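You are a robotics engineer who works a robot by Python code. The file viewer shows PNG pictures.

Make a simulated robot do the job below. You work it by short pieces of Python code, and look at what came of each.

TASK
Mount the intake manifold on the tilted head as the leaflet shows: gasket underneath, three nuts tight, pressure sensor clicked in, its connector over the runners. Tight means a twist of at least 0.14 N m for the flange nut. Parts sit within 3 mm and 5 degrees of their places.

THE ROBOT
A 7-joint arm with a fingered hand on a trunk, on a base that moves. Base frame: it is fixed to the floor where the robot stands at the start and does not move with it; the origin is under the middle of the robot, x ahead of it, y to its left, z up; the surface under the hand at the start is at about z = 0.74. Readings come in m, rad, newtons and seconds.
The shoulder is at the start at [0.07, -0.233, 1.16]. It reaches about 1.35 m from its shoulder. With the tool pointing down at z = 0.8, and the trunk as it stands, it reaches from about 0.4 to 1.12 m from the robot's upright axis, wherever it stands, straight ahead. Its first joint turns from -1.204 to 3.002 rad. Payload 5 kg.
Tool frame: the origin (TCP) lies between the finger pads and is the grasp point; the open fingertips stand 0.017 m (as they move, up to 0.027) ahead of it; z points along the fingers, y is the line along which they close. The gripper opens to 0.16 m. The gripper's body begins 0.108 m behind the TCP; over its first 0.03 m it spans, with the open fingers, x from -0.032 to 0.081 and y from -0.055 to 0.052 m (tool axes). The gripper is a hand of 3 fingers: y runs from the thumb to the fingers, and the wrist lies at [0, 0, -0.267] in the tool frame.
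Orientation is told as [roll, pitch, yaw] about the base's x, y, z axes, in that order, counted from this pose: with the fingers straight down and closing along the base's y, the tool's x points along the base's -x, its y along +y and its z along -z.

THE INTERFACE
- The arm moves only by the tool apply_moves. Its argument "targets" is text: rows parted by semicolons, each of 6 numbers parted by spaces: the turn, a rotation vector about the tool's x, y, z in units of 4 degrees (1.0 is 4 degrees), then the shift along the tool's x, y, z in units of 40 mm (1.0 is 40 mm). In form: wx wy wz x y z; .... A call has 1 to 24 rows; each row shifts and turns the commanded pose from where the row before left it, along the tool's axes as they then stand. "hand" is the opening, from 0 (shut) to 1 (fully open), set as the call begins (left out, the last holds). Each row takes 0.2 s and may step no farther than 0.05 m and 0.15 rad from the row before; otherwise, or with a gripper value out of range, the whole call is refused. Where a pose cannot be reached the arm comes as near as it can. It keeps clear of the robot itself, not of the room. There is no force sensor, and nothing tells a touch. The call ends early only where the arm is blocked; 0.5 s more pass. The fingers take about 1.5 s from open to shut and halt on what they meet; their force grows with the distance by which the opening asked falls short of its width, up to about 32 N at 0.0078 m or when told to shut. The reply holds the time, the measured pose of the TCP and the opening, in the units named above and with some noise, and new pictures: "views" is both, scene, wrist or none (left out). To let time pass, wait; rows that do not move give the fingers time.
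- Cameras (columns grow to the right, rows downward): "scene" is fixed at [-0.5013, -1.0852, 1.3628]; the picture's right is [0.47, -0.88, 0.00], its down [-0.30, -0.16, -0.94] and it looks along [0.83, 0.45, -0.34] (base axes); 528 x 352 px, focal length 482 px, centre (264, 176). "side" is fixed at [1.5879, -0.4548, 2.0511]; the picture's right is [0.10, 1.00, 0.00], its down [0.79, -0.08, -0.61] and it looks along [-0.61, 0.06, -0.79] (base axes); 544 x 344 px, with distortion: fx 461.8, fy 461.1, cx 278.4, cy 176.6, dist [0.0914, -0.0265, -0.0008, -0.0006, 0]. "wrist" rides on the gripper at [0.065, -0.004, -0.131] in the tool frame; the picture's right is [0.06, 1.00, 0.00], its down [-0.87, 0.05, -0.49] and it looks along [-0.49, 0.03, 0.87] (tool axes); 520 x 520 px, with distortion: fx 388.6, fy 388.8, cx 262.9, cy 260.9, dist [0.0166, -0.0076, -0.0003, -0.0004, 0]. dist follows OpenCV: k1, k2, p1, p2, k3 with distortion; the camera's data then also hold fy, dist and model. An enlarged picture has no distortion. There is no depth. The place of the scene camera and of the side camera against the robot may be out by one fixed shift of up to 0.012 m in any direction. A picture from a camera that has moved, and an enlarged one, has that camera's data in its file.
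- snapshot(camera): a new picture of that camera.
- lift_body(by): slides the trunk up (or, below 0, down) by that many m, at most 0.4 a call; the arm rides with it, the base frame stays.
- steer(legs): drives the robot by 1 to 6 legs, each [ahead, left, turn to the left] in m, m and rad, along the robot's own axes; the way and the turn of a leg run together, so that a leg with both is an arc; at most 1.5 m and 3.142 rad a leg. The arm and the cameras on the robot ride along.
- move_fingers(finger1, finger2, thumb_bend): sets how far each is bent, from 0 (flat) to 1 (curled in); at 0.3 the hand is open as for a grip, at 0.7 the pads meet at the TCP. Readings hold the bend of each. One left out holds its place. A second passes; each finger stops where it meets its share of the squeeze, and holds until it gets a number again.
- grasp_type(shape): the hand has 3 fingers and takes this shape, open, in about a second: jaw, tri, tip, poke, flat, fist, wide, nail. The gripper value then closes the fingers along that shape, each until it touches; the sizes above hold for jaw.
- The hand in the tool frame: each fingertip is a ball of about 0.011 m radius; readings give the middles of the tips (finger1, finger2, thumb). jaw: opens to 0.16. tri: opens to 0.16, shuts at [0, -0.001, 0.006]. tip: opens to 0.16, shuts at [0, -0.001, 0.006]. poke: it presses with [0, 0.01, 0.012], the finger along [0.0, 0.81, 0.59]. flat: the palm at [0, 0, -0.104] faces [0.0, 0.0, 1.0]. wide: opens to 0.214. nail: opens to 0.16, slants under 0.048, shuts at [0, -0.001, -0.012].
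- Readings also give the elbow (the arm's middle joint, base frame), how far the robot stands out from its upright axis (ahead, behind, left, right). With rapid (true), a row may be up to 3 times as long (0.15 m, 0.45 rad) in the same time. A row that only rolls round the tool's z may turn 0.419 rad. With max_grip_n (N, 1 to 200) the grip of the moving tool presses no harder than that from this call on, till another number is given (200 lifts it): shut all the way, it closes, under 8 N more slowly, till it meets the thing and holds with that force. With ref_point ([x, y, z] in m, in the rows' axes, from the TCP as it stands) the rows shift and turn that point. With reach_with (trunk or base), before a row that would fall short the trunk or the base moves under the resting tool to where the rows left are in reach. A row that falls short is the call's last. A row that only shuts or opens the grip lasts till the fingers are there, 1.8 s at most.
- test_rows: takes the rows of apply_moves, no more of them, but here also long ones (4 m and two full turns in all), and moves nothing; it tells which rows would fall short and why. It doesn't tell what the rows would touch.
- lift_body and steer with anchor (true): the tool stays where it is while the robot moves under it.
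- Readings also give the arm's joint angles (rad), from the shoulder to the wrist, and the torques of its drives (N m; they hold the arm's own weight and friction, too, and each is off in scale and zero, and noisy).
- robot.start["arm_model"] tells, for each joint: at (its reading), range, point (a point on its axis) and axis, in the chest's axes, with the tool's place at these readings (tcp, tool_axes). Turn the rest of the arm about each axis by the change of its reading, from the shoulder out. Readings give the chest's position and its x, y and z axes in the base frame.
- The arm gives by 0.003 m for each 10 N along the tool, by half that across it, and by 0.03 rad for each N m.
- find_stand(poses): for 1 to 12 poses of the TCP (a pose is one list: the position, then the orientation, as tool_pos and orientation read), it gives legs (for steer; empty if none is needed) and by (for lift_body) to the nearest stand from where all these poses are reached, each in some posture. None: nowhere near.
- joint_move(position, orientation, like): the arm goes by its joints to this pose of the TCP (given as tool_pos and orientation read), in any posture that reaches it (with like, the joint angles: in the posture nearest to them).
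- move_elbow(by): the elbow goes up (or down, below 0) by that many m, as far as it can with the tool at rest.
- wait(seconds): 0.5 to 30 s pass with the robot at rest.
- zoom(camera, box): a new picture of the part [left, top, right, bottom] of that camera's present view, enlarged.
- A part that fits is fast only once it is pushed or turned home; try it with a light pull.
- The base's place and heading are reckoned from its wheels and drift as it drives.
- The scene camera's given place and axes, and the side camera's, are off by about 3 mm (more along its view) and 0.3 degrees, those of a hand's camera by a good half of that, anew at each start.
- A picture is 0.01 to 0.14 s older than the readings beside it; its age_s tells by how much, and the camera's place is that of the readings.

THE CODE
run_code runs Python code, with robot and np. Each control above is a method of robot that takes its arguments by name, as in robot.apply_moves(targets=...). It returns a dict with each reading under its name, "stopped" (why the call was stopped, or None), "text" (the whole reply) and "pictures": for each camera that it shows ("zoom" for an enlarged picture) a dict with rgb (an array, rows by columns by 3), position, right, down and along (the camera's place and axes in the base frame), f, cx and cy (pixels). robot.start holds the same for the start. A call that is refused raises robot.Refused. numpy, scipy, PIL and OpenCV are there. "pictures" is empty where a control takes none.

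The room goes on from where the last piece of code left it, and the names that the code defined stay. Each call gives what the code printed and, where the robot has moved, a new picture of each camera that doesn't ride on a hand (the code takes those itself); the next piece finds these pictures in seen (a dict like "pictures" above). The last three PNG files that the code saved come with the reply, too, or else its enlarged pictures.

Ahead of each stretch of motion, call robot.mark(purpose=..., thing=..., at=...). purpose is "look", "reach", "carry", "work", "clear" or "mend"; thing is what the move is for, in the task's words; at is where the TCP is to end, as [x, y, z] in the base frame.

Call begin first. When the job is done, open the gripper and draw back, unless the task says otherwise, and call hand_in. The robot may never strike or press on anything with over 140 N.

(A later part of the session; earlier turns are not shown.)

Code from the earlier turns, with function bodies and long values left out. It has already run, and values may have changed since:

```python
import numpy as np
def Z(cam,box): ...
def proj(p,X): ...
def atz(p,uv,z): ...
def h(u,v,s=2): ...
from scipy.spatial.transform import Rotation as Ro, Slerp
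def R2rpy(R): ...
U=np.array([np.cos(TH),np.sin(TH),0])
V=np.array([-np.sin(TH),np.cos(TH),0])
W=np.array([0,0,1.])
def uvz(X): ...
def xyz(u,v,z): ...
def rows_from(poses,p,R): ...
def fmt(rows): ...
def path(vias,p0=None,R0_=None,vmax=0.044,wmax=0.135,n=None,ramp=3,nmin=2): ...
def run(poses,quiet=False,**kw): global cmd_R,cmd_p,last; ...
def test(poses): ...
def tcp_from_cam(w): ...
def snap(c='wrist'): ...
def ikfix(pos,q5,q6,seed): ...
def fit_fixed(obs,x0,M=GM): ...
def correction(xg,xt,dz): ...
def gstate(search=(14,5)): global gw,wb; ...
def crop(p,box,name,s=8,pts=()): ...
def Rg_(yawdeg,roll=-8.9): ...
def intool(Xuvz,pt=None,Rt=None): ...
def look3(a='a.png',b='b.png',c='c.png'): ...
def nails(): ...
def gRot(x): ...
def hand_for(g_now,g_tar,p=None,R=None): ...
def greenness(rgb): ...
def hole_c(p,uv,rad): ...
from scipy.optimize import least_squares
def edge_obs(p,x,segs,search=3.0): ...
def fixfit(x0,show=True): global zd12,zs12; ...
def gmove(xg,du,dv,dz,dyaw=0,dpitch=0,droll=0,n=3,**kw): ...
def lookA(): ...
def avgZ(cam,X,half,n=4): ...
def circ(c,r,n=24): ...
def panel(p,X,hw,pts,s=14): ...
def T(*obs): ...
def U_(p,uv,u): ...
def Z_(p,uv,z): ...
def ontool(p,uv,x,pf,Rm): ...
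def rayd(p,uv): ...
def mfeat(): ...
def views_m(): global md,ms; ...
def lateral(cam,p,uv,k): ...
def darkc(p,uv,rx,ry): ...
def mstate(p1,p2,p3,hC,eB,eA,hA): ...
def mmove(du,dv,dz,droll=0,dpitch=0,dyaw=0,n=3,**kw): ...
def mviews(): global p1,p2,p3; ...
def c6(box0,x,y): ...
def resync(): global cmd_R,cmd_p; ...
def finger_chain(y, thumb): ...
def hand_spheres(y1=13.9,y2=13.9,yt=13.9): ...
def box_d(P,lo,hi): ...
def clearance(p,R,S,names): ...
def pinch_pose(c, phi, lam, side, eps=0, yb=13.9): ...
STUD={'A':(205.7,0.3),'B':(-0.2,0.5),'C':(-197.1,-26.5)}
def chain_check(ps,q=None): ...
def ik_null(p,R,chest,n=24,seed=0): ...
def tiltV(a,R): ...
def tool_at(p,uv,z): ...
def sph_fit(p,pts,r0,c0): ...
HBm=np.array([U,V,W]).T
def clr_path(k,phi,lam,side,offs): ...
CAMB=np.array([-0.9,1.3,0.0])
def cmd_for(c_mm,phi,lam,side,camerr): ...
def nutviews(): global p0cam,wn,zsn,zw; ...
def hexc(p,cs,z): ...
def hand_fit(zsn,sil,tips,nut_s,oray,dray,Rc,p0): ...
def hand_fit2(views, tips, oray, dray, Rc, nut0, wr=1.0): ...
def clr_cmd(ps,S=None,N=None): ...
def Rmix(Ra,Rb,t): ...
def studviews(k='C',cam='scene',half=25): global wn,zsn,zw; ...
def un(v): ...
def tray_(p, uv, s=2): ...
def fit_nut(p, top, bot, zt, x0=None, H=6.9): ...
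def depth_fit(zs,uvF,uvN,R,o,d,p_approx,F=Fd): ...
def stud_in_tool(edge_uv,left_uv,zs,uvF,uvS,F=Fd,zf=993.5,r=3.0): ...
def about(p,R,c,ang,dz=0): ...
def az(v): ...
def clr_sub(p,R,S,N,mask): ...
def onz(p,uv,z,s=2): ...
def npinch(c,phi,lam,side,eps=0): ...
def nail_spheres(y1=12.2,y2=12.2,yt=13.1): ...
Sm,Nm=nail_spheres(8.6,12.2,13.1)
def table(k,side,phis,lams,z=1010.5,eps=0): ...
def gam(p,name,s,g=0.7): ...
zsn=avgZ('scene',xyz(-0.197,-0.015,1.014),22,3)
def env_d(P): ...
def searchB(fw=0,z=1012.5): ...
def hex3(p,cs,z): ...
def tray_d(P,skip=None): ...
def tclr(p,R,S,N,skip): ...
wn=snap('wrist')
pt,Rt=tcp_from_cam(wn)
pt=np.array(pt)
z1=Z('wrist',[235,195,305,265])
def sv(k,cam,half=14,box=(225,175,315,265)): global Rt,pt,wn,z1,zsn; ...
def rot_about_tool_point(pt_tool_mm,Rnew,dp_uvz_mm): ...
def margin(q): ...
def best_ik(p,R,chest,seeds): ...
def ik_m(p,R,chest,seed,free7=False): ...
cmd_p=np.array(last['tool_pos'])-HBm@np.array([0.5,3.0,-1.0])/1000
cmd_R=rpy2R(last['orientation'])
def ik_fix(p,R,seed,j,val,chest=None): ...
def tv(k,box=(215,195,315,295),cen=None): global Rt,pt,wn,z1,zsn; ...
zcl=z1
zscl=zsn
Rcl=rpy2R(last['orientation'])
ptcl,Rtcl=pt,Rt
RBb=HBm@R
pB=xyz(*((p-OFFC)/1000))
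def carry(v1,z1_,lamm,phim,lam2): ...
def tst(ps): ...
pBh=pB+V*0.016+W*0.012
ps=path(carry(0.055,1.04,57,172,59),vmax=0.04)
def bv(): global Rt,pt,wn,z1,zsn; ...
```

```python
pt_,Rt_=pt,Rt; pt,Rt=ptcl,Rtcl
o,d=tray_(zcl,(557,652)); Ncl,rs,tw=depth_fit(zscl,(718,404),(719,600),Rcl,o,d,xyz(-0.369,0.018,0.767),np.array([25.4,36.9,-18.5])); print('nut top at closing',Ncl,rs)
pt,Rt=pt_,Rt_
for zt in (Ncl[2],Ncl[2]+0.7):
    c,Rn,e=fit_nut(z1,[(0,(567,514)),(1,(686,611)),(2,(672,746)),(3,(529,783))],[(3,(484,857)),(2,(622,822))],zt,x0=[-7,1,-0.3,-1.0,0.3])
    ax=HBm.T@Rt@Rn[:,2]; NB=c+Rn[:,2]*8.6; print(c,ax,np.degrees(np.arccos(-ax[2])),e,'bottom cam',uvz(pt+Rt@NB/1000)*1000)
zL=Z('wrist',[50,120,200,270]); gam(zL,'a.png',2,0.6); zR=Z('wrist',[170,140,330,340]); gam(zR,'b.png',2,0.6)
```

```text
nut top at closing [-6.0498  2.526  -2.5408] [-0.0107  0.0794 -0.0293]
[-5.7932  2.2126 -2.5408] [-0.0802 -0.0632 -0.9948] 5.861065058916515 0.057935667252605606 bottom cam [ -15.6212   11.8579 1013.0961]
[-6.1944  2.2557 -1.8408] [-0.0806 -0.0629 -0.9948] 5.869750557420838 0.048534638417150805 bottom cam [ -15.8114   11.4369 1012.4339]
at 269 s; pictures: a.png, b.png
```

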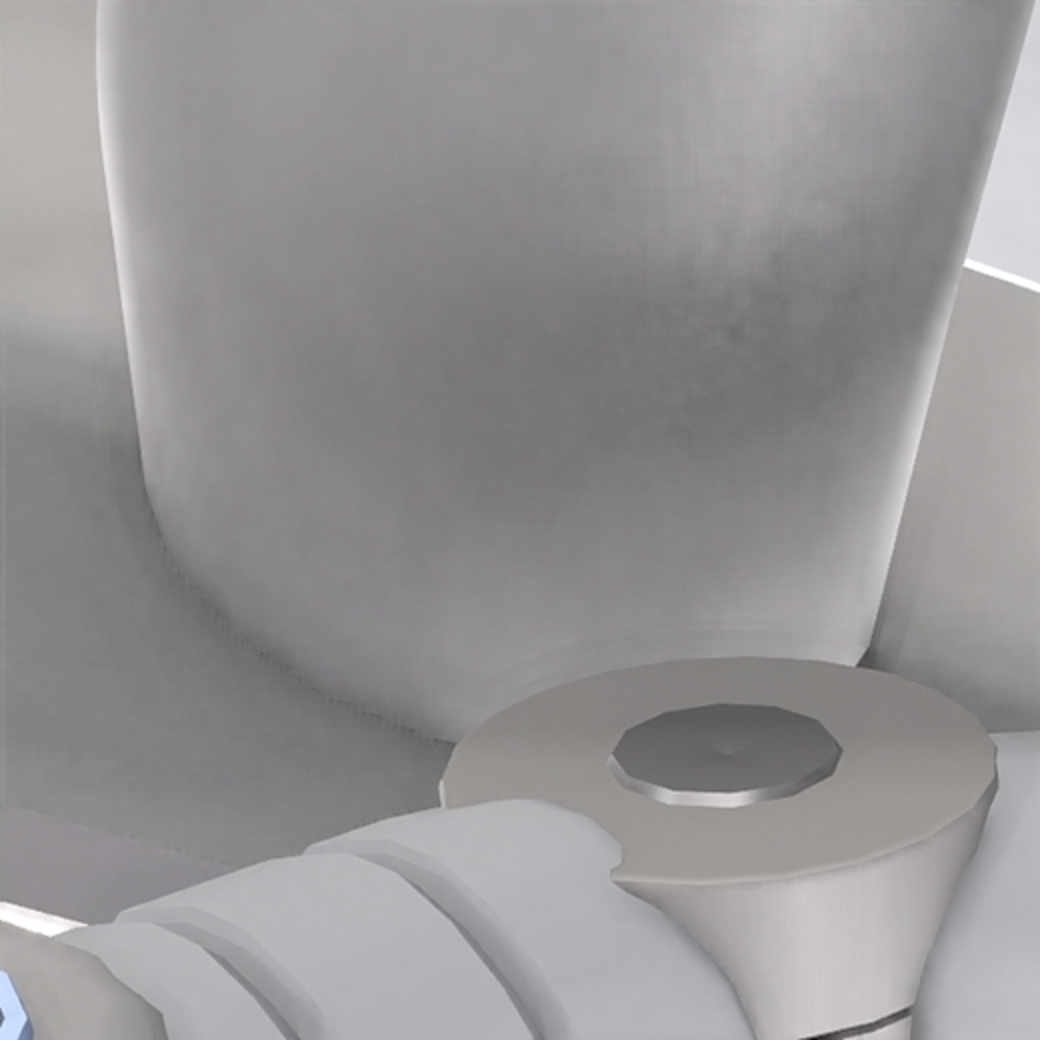

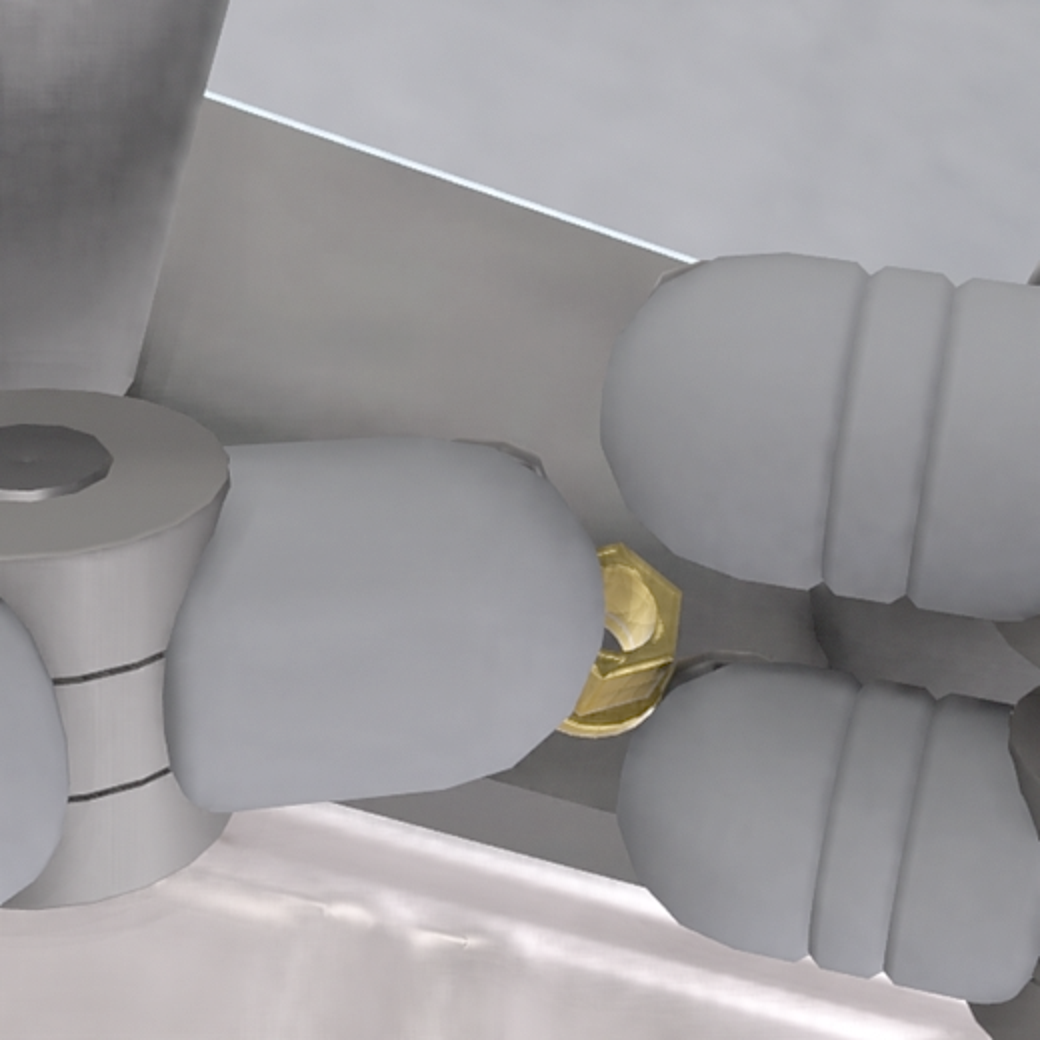

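```python
def camfit(obs,dz0=None):
    rays=[(kind,uvz(np.array(p['position']))*1000,HBm.T@rayd(p,h(*c))) for kind,p,cs in obs for c in cs]
    def f(x):
        r=[]
        for kind,o,d in rays:
            o=o+x[:3]; Q=o+d*(999-o[2])/d[2]; a=x[3]; Q=np.array([Q[0]-a*Q[1],Q[1]+a*Q[0]])
            if kind in('L','R'): r.append((np.hypot((Q[0]-(53 if kind=='L' else -53))/21.05,(Q[1]+11.2)/15.9)-1)*18)
            else: r.append(Q[1]-(17.3 if kind=='F' else -45.7))
        r.append(x[3]*50)
        if dz0 is not None: r.append(5*(x[2]-dz0))
        return np.array(r)
    s=least_squares(f,[10,0,3,0.]); return s.x,np.round(s.fun,1)
obs=[('L',zL,[(148,490),(165,555),(230,630),(330,695),(440,740),(868,645)]),('R',z1,[(943,610),(945,665),(957,715),(985,760)]),('F',z1,[(298,982),(490,1036)]),('F',zL,[(5,803),(240,865)]),('K',zR,[(207,98),(690,264)])]
dl,rs=camfit(obs); print(dl,rs)
nbf=uvz(pt+Rt@NB/1000)*1000+dl[:3]; print('nut bottom fixed (wrist)',nbf)
# scene: nut flange right edge x=879, bottom front y=552 ; stud left edge x=935, base front y=739, top y=615
rim=np.array([proj(zsn,xyz(*(nbf/1000))+Rt@Rn@np.array([6.5*np.cos(a),6.5*np.sin(a),0])/1000)*3+1 for a in np.linspace(0,2*np.pi,90)]); print('rim right',rim[np.argmax(rim[:,0])],'bottom',rim[np.argmax(rim[:,1])])
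st=np.array([proj(zsn,xyz((-0.2+3*np.cos(a))/1000,(0.5+3*np.sin(a))/1000,0.999))*3+1 for a in np.linspace(0,2*np.pi,90)]); print('stud base left',st[np.argmin(st[:,0])],'bottom',st[np.argmax(st[:,1])],'top',proj(zsn,xyz(-0.0002,0.0005,1.0083))*3+1)
tf=uvz(pt)*1000+dl[:3]+HBm.T@Rt@CAMB; print('tool fixed',tf,'cmd',uvz(cmd_p)*1000,clearance(tf,HBm.T@Rt,Sm,Nm))
```

```text
[ 7.9351  2.1191  3.5438 -0.0017] [ 0.8  0.8  0.4  0.1  0.1  0.6 -0.4 -0.3 -0.1 -0.4 -0.5 -0.5 -0.7 -0.9
  0.7  0.9 -0.1]
nut bottom fixed (wrist) [  -7.8762   13.556  1015.9778]
rim right [901.0938 548.39  ] bottom [787.2197 571.9382]
stud base left [938.6906 724.0492] bottom [972.7046 733.5949] top [973.2624 613.9134]
tool fixed [  -4.8332   10.0605 1027.7755] cmd [  -6.776     9.3336 1026.7999] (np.float64(11.300340888086048), 'runner', 'f11')
at 269 s; pictures: none, as the robot has not moved
```

```python
def scene_rel(nbf,Rn_w):
    rim=np.array([proj(zsn,xyz(*(nbf/1000))+Rn_w@np.array([6.5*np.cos(a),6.5*np.sin(a),0])/1000)*3+1 for a in np.linspace(0,2*np.pi,180)])
    return rim[:,0].max()-938.7, rim[:,1].max()-733.6
for dz0 in (4.5,5.5,6.5):
    dl,rs=camfit(obs,dz0); nbf=uvz(pt+Rt@NB/1000)*1000+dl[:3]; print(dz0,dl,nbf,scene_rel(nbf,Rt@Rn),'want',(879-935,552-739),rs)
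dl,rs=camfit(obs,5.9); nbf=uvz(pt+Rt@NB/1000)*1000+dl[:3]
S4,N4=nail_spheres(8.8,12.4,12.8)
Ru=HBm.T@Rt; NBt=NB-CAMB
for rv in ((0,0,0),(0,-2,0),(0,-4,0),(2,0,0),(0,0,-2),(0,0,2),(-2,0,0),(-2,-2,0),(0,-2,-2)):
    Rr=Ro.from_rotvec(np.radians(rv)).as_matrix()@Ru; a=Rr@Rn[:,2]
    o=[]
    for zb in (1009,1006.5,1004.5):
        p=np.array([*STUD['B'],zb])-Rr@NBt; cc=clearance(p,Rr,S4,N4); o.append((round(float(cc[0]),1),cc[1][:3],cc[2]))
    print(rv,'tilt',np.round(np.degrees(a[:2]),1),o)
```

```text
4.5 [ 8.0551  2.8032  4.4774 -0.0048] [  -7.7562   14.2401 1016.9114] (np.float64(-46.36900132527876), np.float64(-172.87976949688573)) want (-56, -187) [ 1.1  1.   0.5  0.1  0.   0.5 -0.6 -0.5 -0.3 -0.5 -0.3 -0.3 -0.7 -0.9
  0.4  0.8 -0.2 -0.1]
5.5 [ 8.1714  3.5236  5.4537 -0.0081] [  -7.64     14.9604 1017.8877] (np.float64(-55.60891403031792), np.float64(-184.58807239815974)) want (-56, -187) [ 1.4  1.2  0.6  0.1 -0.   0.4 -0.9 -0.7 -0.4 -0.6 -0.1  0.  -0.8 -0.9
  0.1  0.6 -0.4 -0.2]
6.5 [ 8.2778  4.2494  6.43   -0.0114] [  -7.5336   15.6863 1018.8639] (np.float64(-64.90911695499199), np.float64(-196.26677107388844)) want (-56, -187) [ 1.6  1.4  0.7  0.1 -0.1  0.3 -1.1 -0.9 -0.6 -0.7  0.1  0.3 -0.8 -0.9
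 -0.2  0.5 -0.6 -0.4]
(0, 0, 0) tilt [-4.6 -3.6] [(2.6, 'run', 'th1'), (2.6, 'run', 'th1'), (1.1, 'fla', 'f2n')]
(0, -2, 0) tilt [-2.6 -3.6] [(2.6, 'run', 'f11'), (2.1, 'run', 'f11'), (0.8, 'fla', 'f2n')]
(0, -4, 0) tilt [-0.6 -3.6] [(1.3, 'run', 'f11'), (0.8, 'run', 'f11'), (0.4, 'run', 'f11')]
(2, 0, 0) tilt [-4.6 -1.6] [(2.2, 'run', 'th1'), (2.2, 'run', 'th1'), (1.3, 'fla', 'f2n')]
(0, 0, -2) tilt [-4.7 -3.4] [(1.1, 'run', 'th1'), (1.1, 'run', 'th1'), (1.1, 'fla', 'f2n')]
(0, 0, 2) tilt [-4.5 -3.8] [(2.3, 'run', 'f21'), (2.3, 'run', 'f21'), (1.1, 'fla', 'f2n')]
(-2, 0, 0) tilt [-4.6 -5.6] [(2.9, 'run', 'th1'), (2.8, 'fla', 'f2n'), (0.8, 'fla', 'f2n')]
(-2, -2, 0) tilt [-2.6 -5.6] [(3.1, 'run', 'th1'), (2.5, 'fla', 'f2n'), (0.5, 'fla', 'f2n')]
(0, -2, -2) tilt [-2.8 -3.5] [(1.2, 'run', 'th1'), (1.2, 'run', 'th1'), (0.8, 'fla', 'f2n')]
at 269 s; pictures: none, as the robot has not moved
```

```python
Rnew=HBm@Ro.from_rotvec(np.radians([0,-1,0.5])).as_matrix()@HBm.T@cmd_R
tp,tR=rot_about_tool_point(NBt,Rnew,[7.4,-10.3,-6.0])
robot.mark(purpose='carry',thing='flange nut',at=[float(x) for x in tp])
run(path([(cmd_p+(tp-cmd_p)*0.5+U*0.002,Rmix(cmd_R,tR,0.6)),(tp,tR)],n=5)); bv()
```

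```text
t 270.4 stopped None uvz [-0.0019 -0.0014  1.0199] rpy [ 28.07  56.78 157.79] w 0.0001 | err mm [-2.34 -0.48 -0.95] deg [-0.09 -0.08  0.12]
   q [0.909, 1.354, -1.518, 2.059, -0.951, -1.459, -2.016] elbow [0.1539, -0.5151, 1.4369] trunk [-0.921, 0.019]
   tips [[0.015, 0.0097, -0.0124], [-0.0145, 0.0114, -0.0105], [-0.0008, -0.0117, -0.0137]] tau [23.36, 24.42, 13.8, 6.84, 0.39, -1.47, -0.04]
cam tcp [  -3.0783   -2.843  1019.5222] [ 28.2587  56.8547 158.012 ]
at 270 s; pictures: scene, side, c.png, a.png, b.png
```

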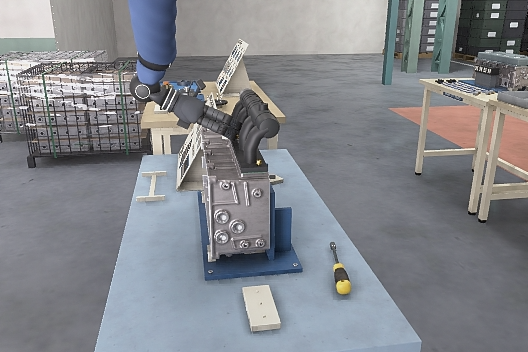

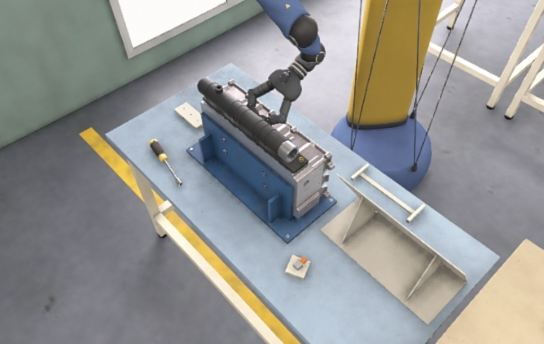

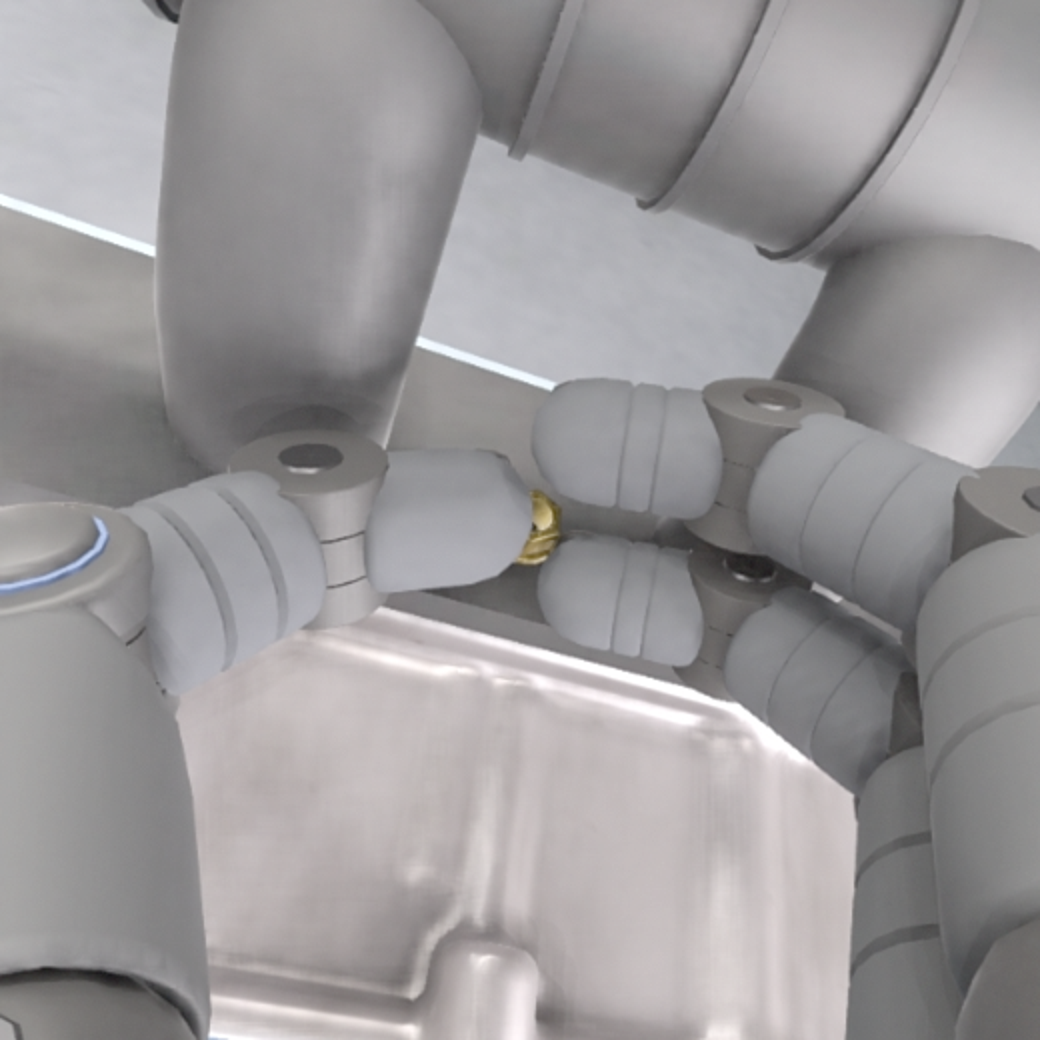

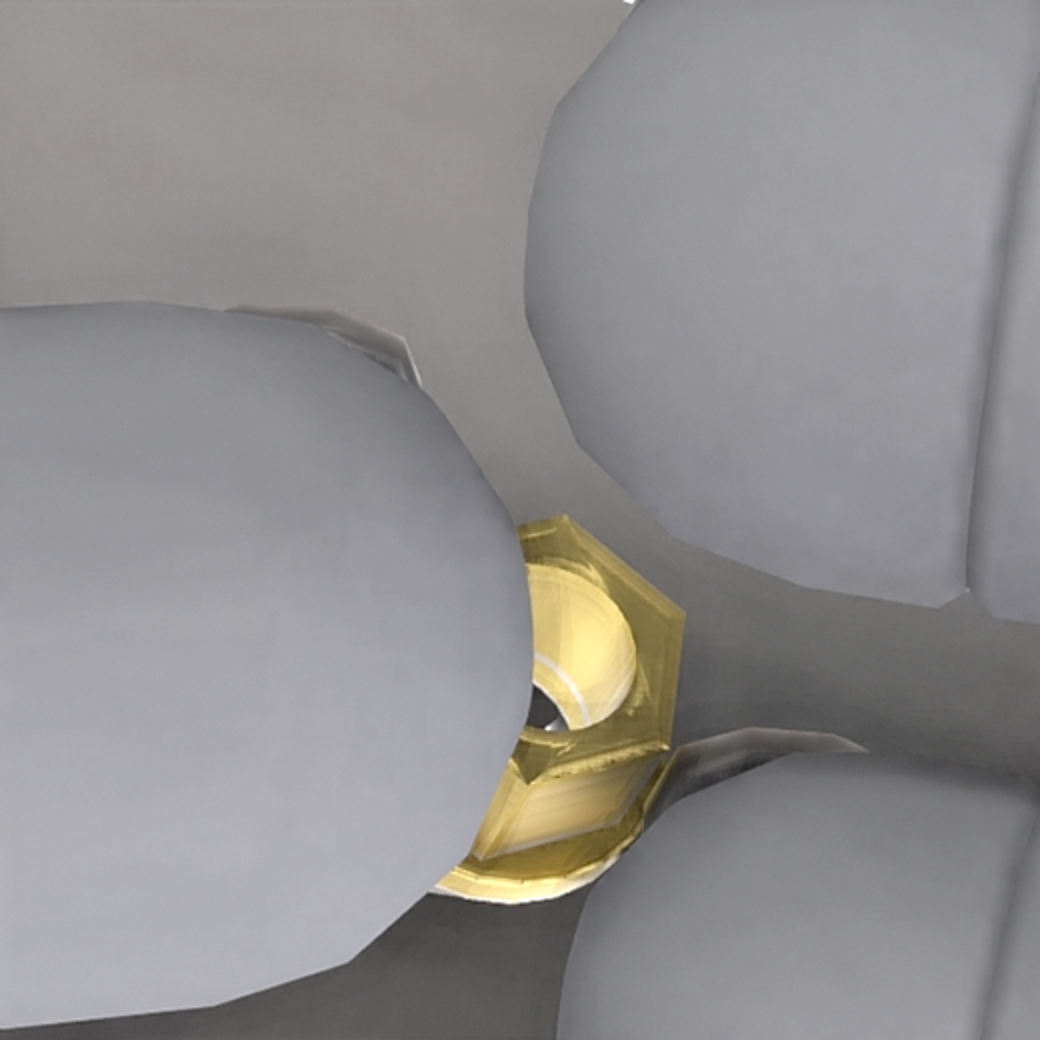

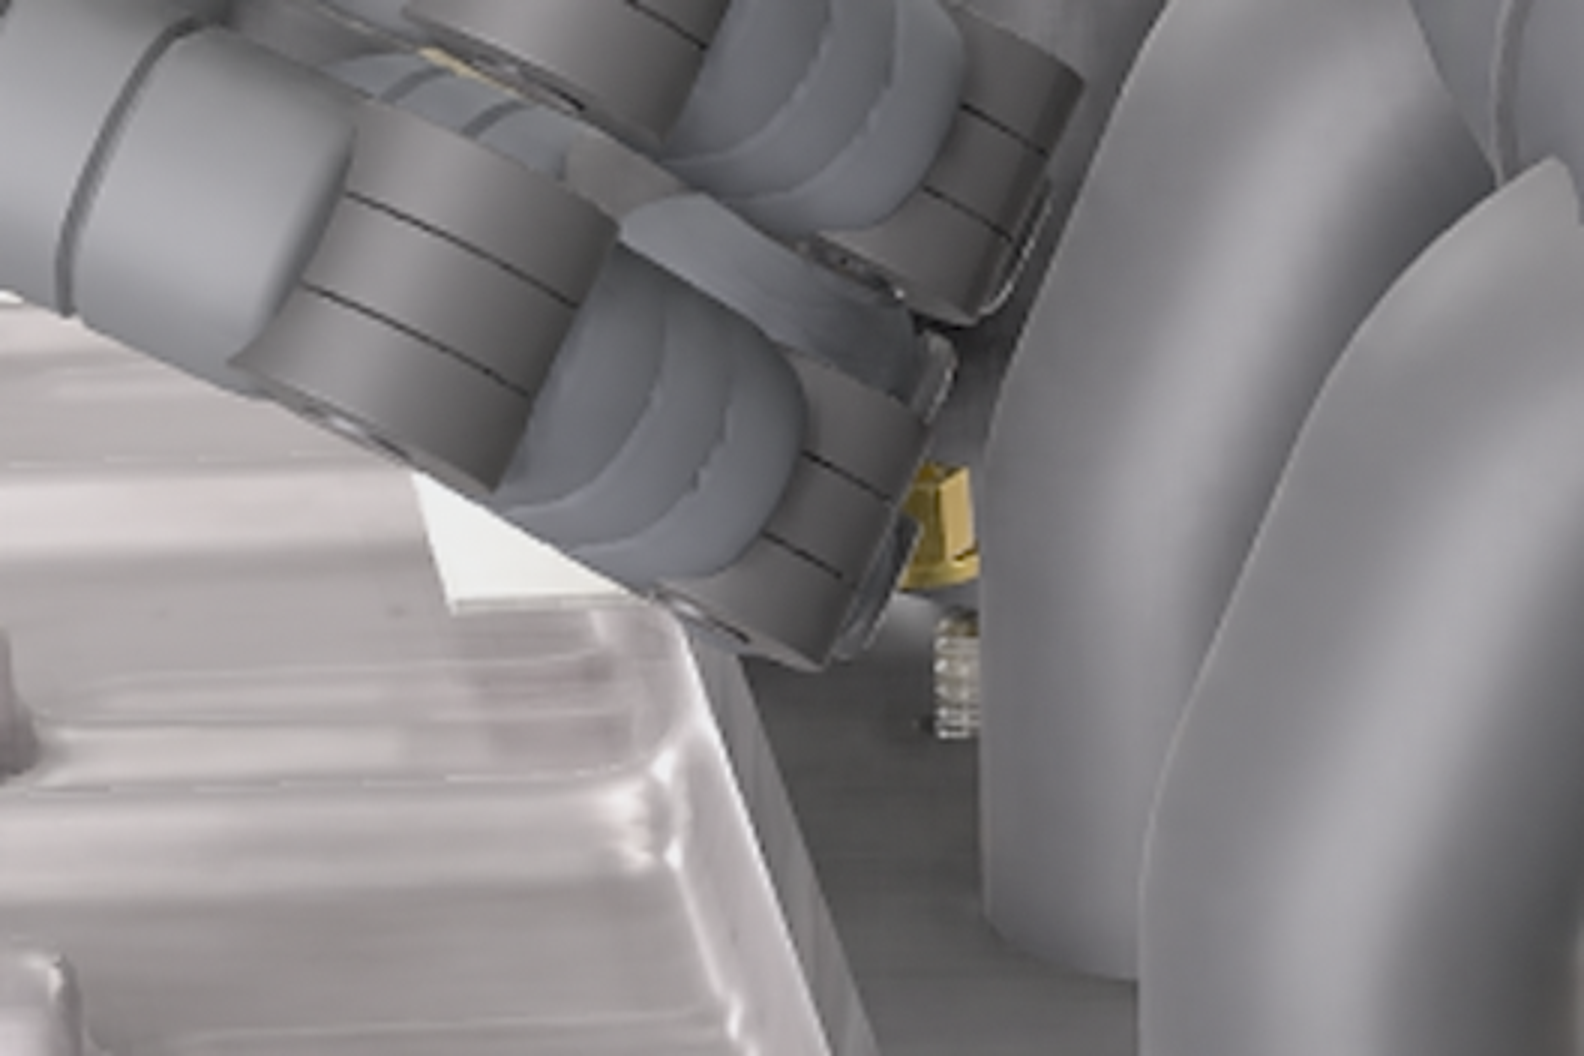

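```python
import cv2
nbf=uvz(pt+Rt@NB/1000)*1000+dl[:3]; print(nbf,scene_rel(nbf,Rt@Rn),'obs approx',(879+105-935,590-739))
z2=Z('wrist',[240,245,295,300]); im=cv2.resize((255*(z2['rgb']/255)**0.6).astype(np.uint8),None,fx=2,fy=2,interpolation=cv2.INTER_CUBIC); im0=im.copy()
def ring(c,r): return np.array([proj(z2,xyz(*((np.array(c)+[r*np.cos(a),r*np.sin(a),0]-dl[:3])/1000)))*2+0.5 for a in np.linspace(0,2*np.pi,60)])
for c,r,col in (((-0.2,0.5,1008.3),1.9,(255,0,0)),((-0.2,0.5,1007.2),3,(0,255,0)),((-0.2,0.5,999),3,(0,0,255))):
    cv2.polylines(im,[np.int32(ring(c,r))],True,col,1)
from PIL import Image
Image.fromarray(im).save('a.png')
zL=Z('wrist',[70,120,220,270]); gam(zL,'b.png',2,0.6)
```

```text
[   0.7133    4.6391 1013.091 ] (np.float64(61.18089705940156), np.float64(-158.90267944377842)) obs approx (49, -149)
at 270 s; pictures: a.png, b.png
```

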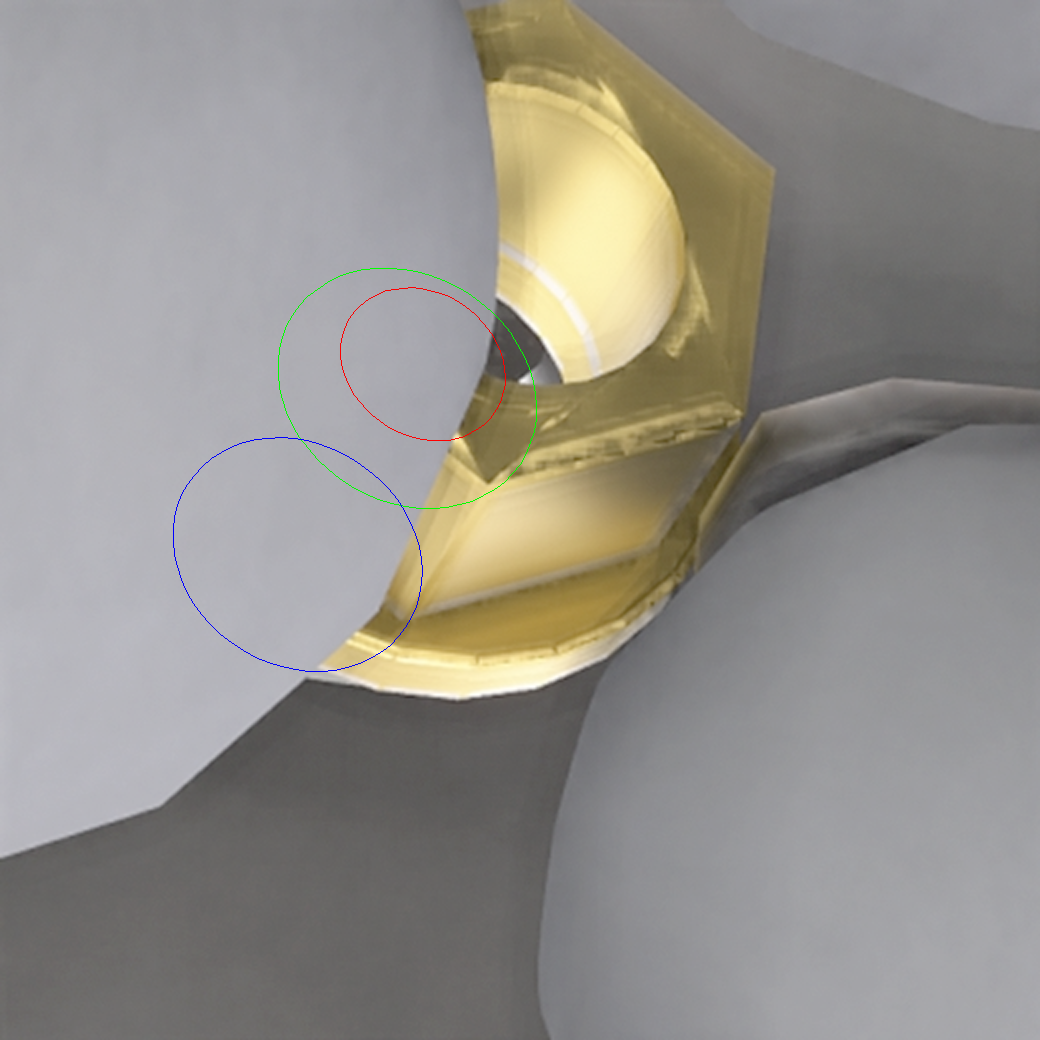

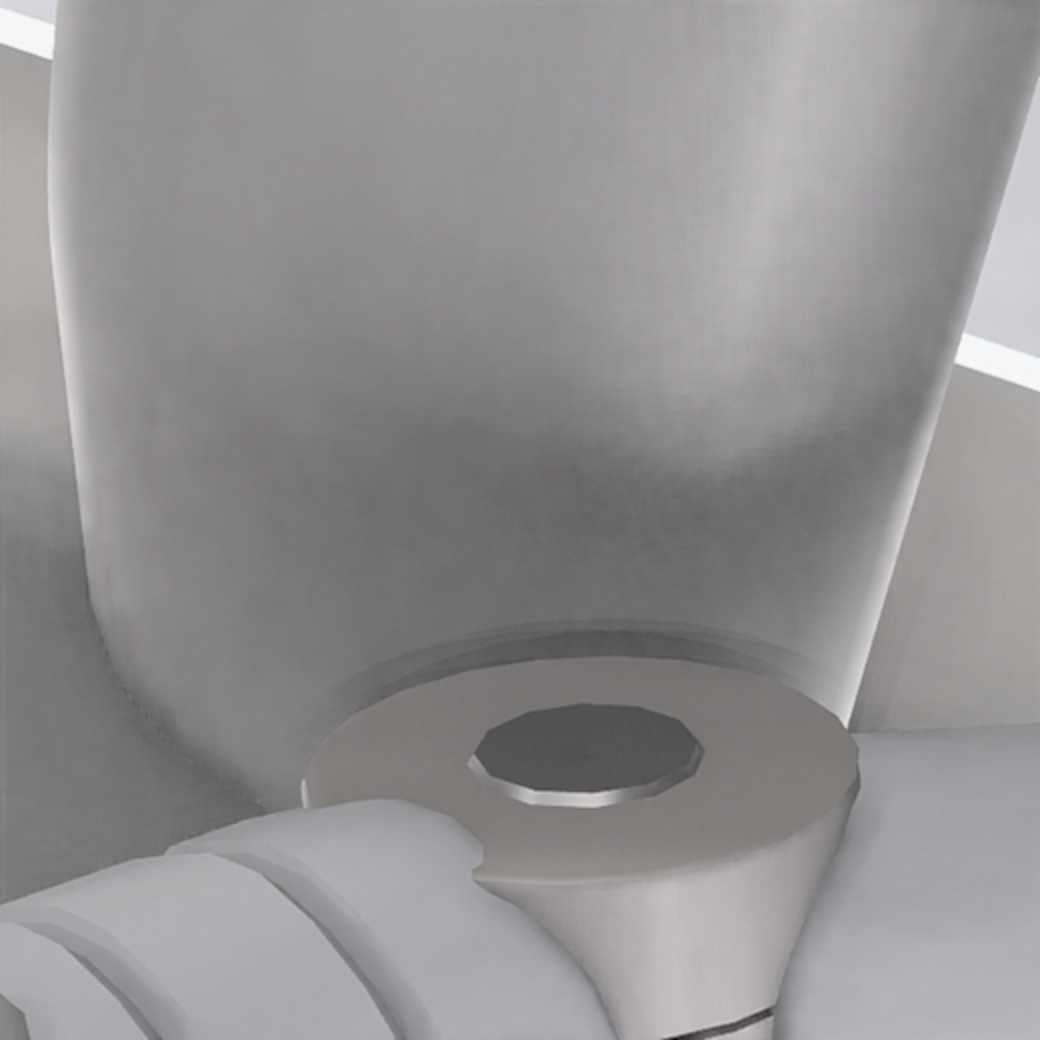

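```python
tgt=cmd_p+HBm@np.array([-1.1,-4.9,-1.8])/1000
robot.mark(purpose='carry',thing='flange nut',at=[float(x) for x in tgt])
zref=zsn
run(path([(tgt,cmd_R)],n=4)); bv()
z2=Z('wrist',[240,245,295,300]); gam(z2,'a.png',2,0.6)
```

```text
t 271.7 stopped None uvz [-0.0034 -0.0063  1.0191] rpy [ 28.07  56.67 157.79] w 0.0001 | err mm [-2.71 -0.49  0.05] deg [-0.05  0.03  0.12]
   q [1.0, 1.358, -1.627, 2.053, -0.897, -1.445, -2.044] elbow [0.1553, -0.5145, 1.4453] trunk [-0.921, 0.019]
   tips [[0.015, 0.0097, -0.0124], [-0.0145, 0.0114, -0.0105], [-0.0008, -0.0117, -0.0137]] tau [24.03, 20.16, 15.58, 7.49, 0.62, -1.74, 0.28]
cam tcp [  -4.6186   -7.0311 1018.1506] [ 28.084   56.7945 157.6901]
at 272 s; pictures: scene, side, c.png, b.png, a.png
```

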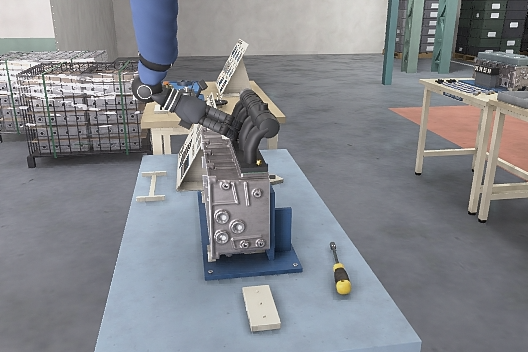

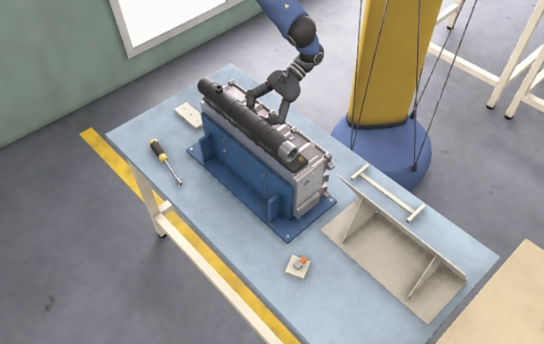

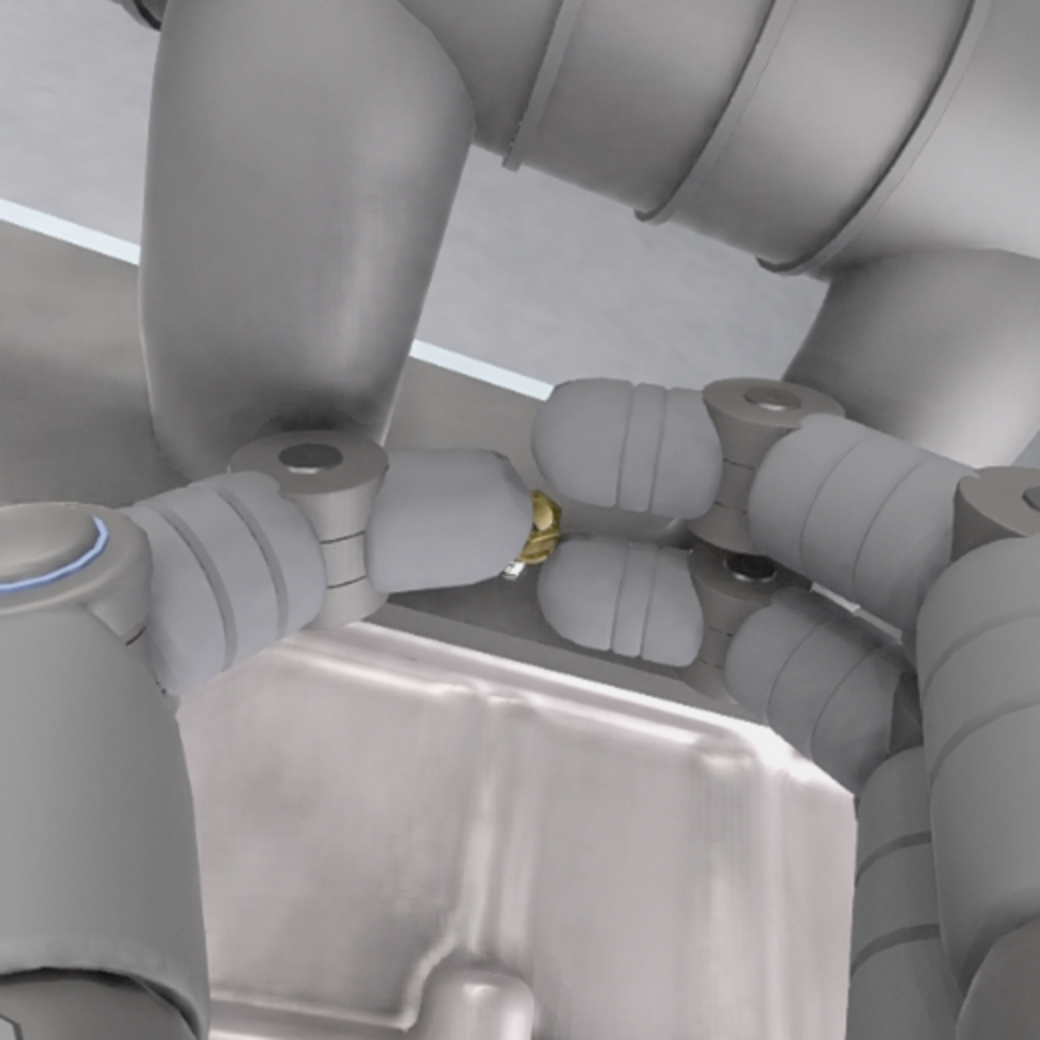

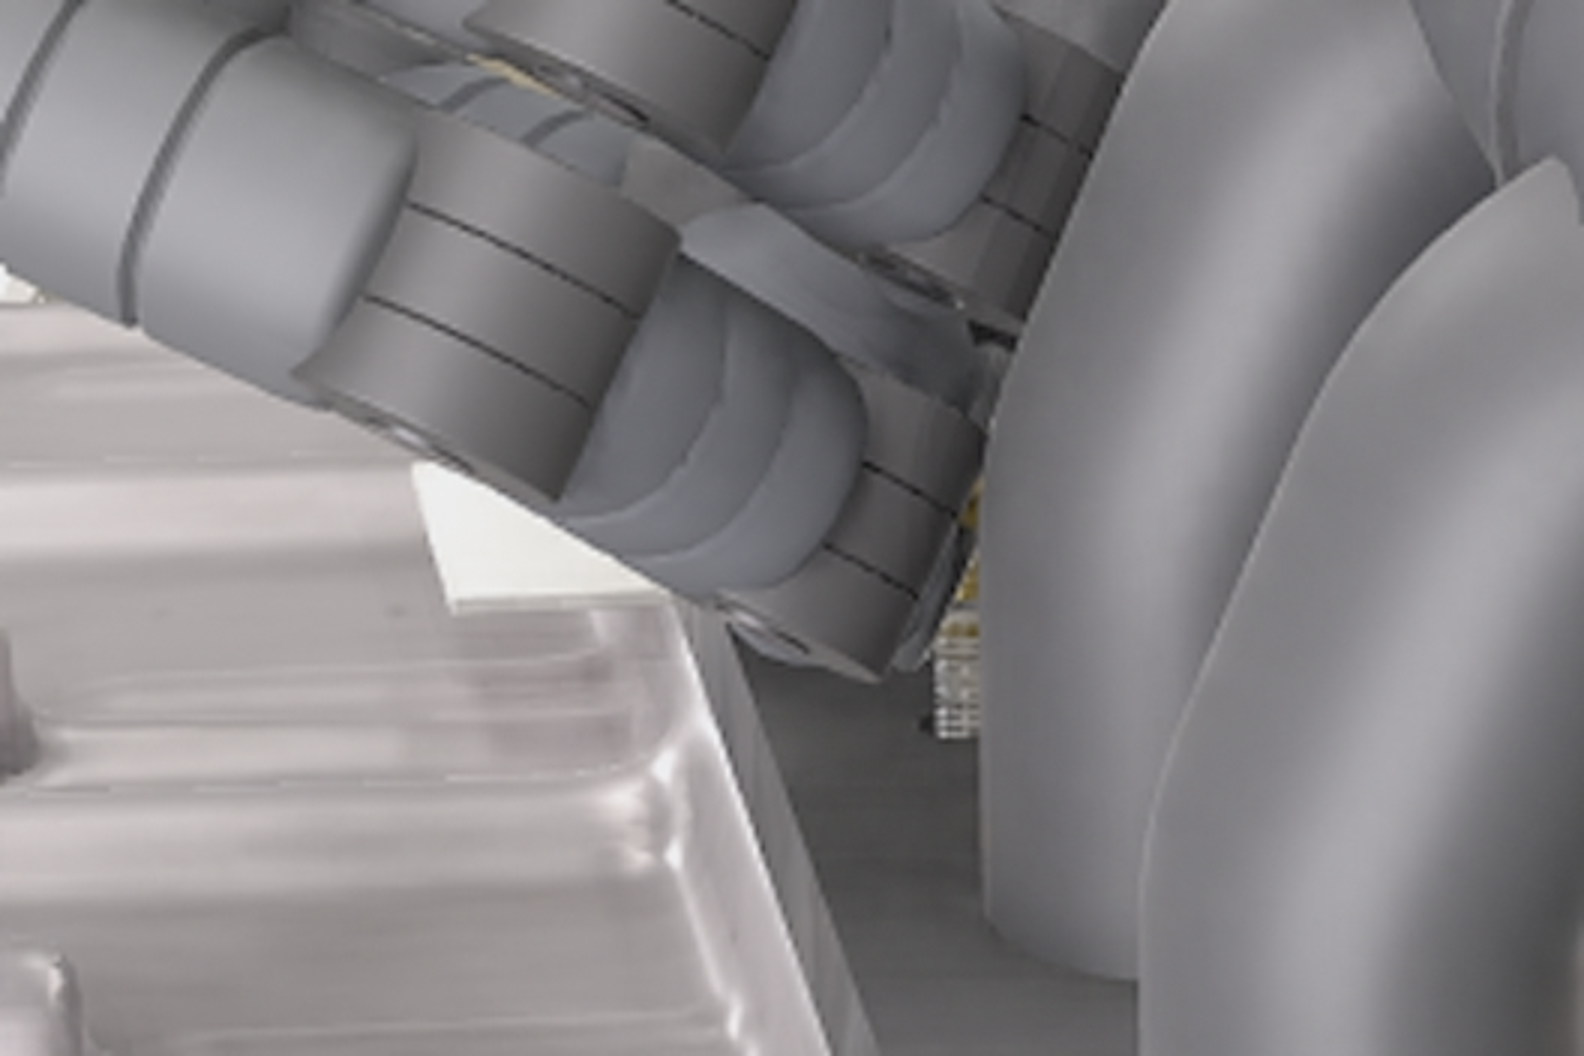

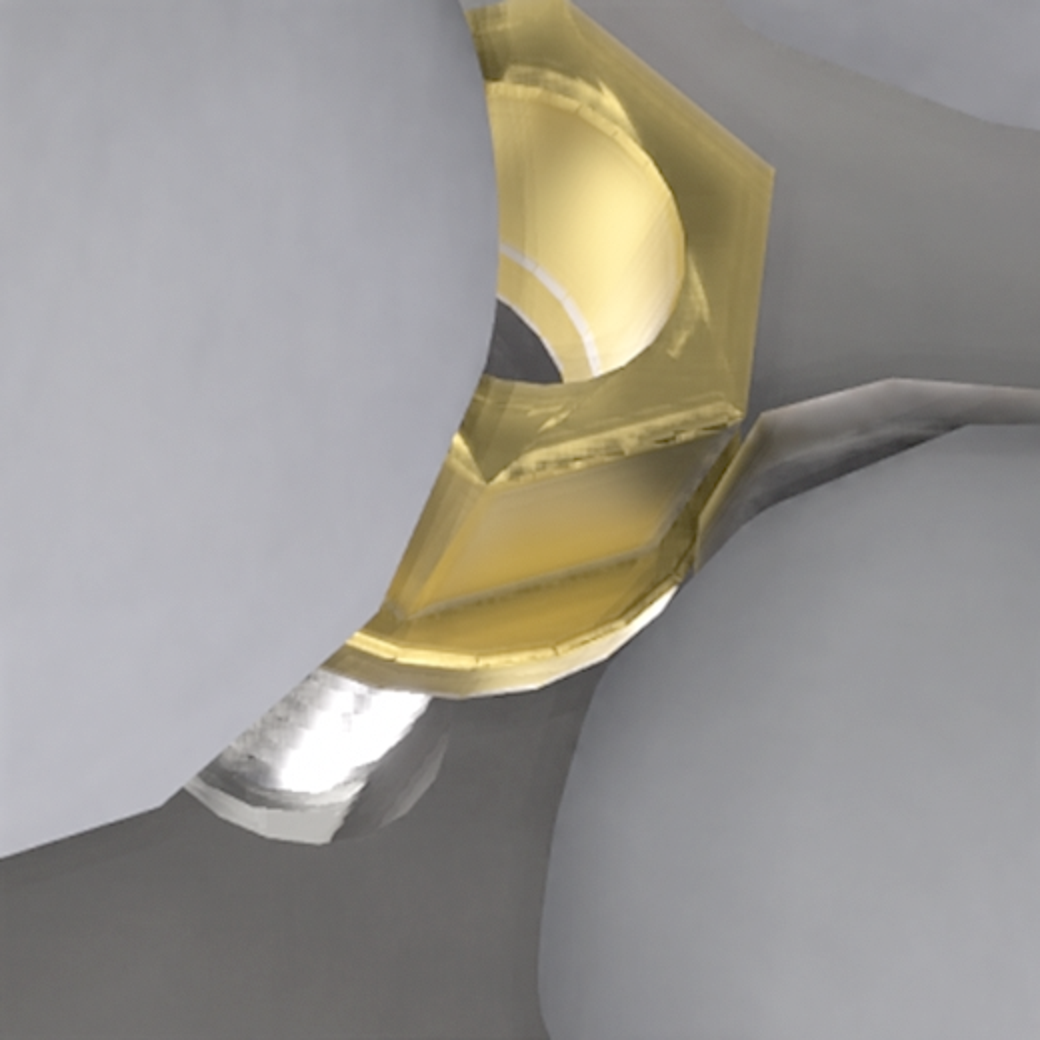

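```python
nb=uvz(pt+Rt@NB/1000)*1000
for dz in (11.5,12.3,13):
    Q=np.array([uvz(atz(z2,h(*c),(nb[2]-dz)/1000))[:2] for c in ((188,785),(265,838),(330,843),(400,815),(440,765))])*1000-nb[:2]
    s=least_squares(lambda x:np.hypot(*(Q-x[:2]).T)-x[2],[0,0,3.3]); print(dz,s.x,np.round(s.fun,2))
print(HBm.T@Rt@Rn[:,2])
```

```text
11.5 [-0.8538  1.0833  3.5319] [-0.02  0.05 -0.01 -0.04  0.03]
12.3 [-1.0317  0.6298  3.552 ] [-0.03  0.05 -0.01 -0.04  0.03]
13 [-1.1874  0.2331  3.5696] [-0.03  0.06 -0.01 -0.04  0.03]
[-0.0664 -0.0681 -0.9955]
at 272 s; pictures: none, as the robot has not moved
```

```python
oc=uvz(np.array(z2['position']))*1000
us=[]
for c in ((437,697),(365,790),(330,843)):
    d=un((HBm.T@rayd(z2,h(*c)))[:2]); n=np.array([-d[1],d[0]]); n*=np.sign(n[0]); P0=oc[:2]+3.0*n-nb[:2]; us.append(P0[0]+d[0]*(0.0-P0[1])/d[1])
print(us); du=float(np.clip(np.mean(us),-0.7,0.3))
t1=cmd_p+U*du/1000-V*0.0001; tgt=t1-W*0.0058
robot.mark(purpose='carry',thing='flange nut',at=[float(x) for x in tgt])
run([(t1-W*d,cmd_R) for d in (0.001,0.0025,0.004,0.005,0.0058)]); bv()
z2=Z('wrist',[240,245,295,300]); gam(z2,'a.png',2,0.6)
```

```text
[np.float64(-0.7951595133351574), np.float64(-0.6932201782661949), np.float64(-0.7554453302304154)]
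t 272.8 stopped None uvz [-0.0041 -0.0049  1.0125] rpy [ 28.07  56.67 157.79] w 0.0001 | err mm [-2.7   1.01 -0.75] deg [-0.05  0.03  0.12]
   q [1.065, 1.356, -1.719, 2.049, -0.845, -1.445, -2.065] elbow [0.1639, -0.5161, 1.451] trunk [-0.921, 0.019]
   tips [[0.015, 0.0097, -0.0124], [-0.0145, 0.0114, -0.0105], [-0.0008, -0.0117, -0.0137]] tau [26.54, 16.31, 15.99, 5.21, 1.01, -1.78, 0.07]
cam tcp [  -4.5926   -6.4524 1011.1856] [ 28.1906  56.7641 157.8987]
at 273 s; pictures: scene, side, c.png, b.png, a.png
```

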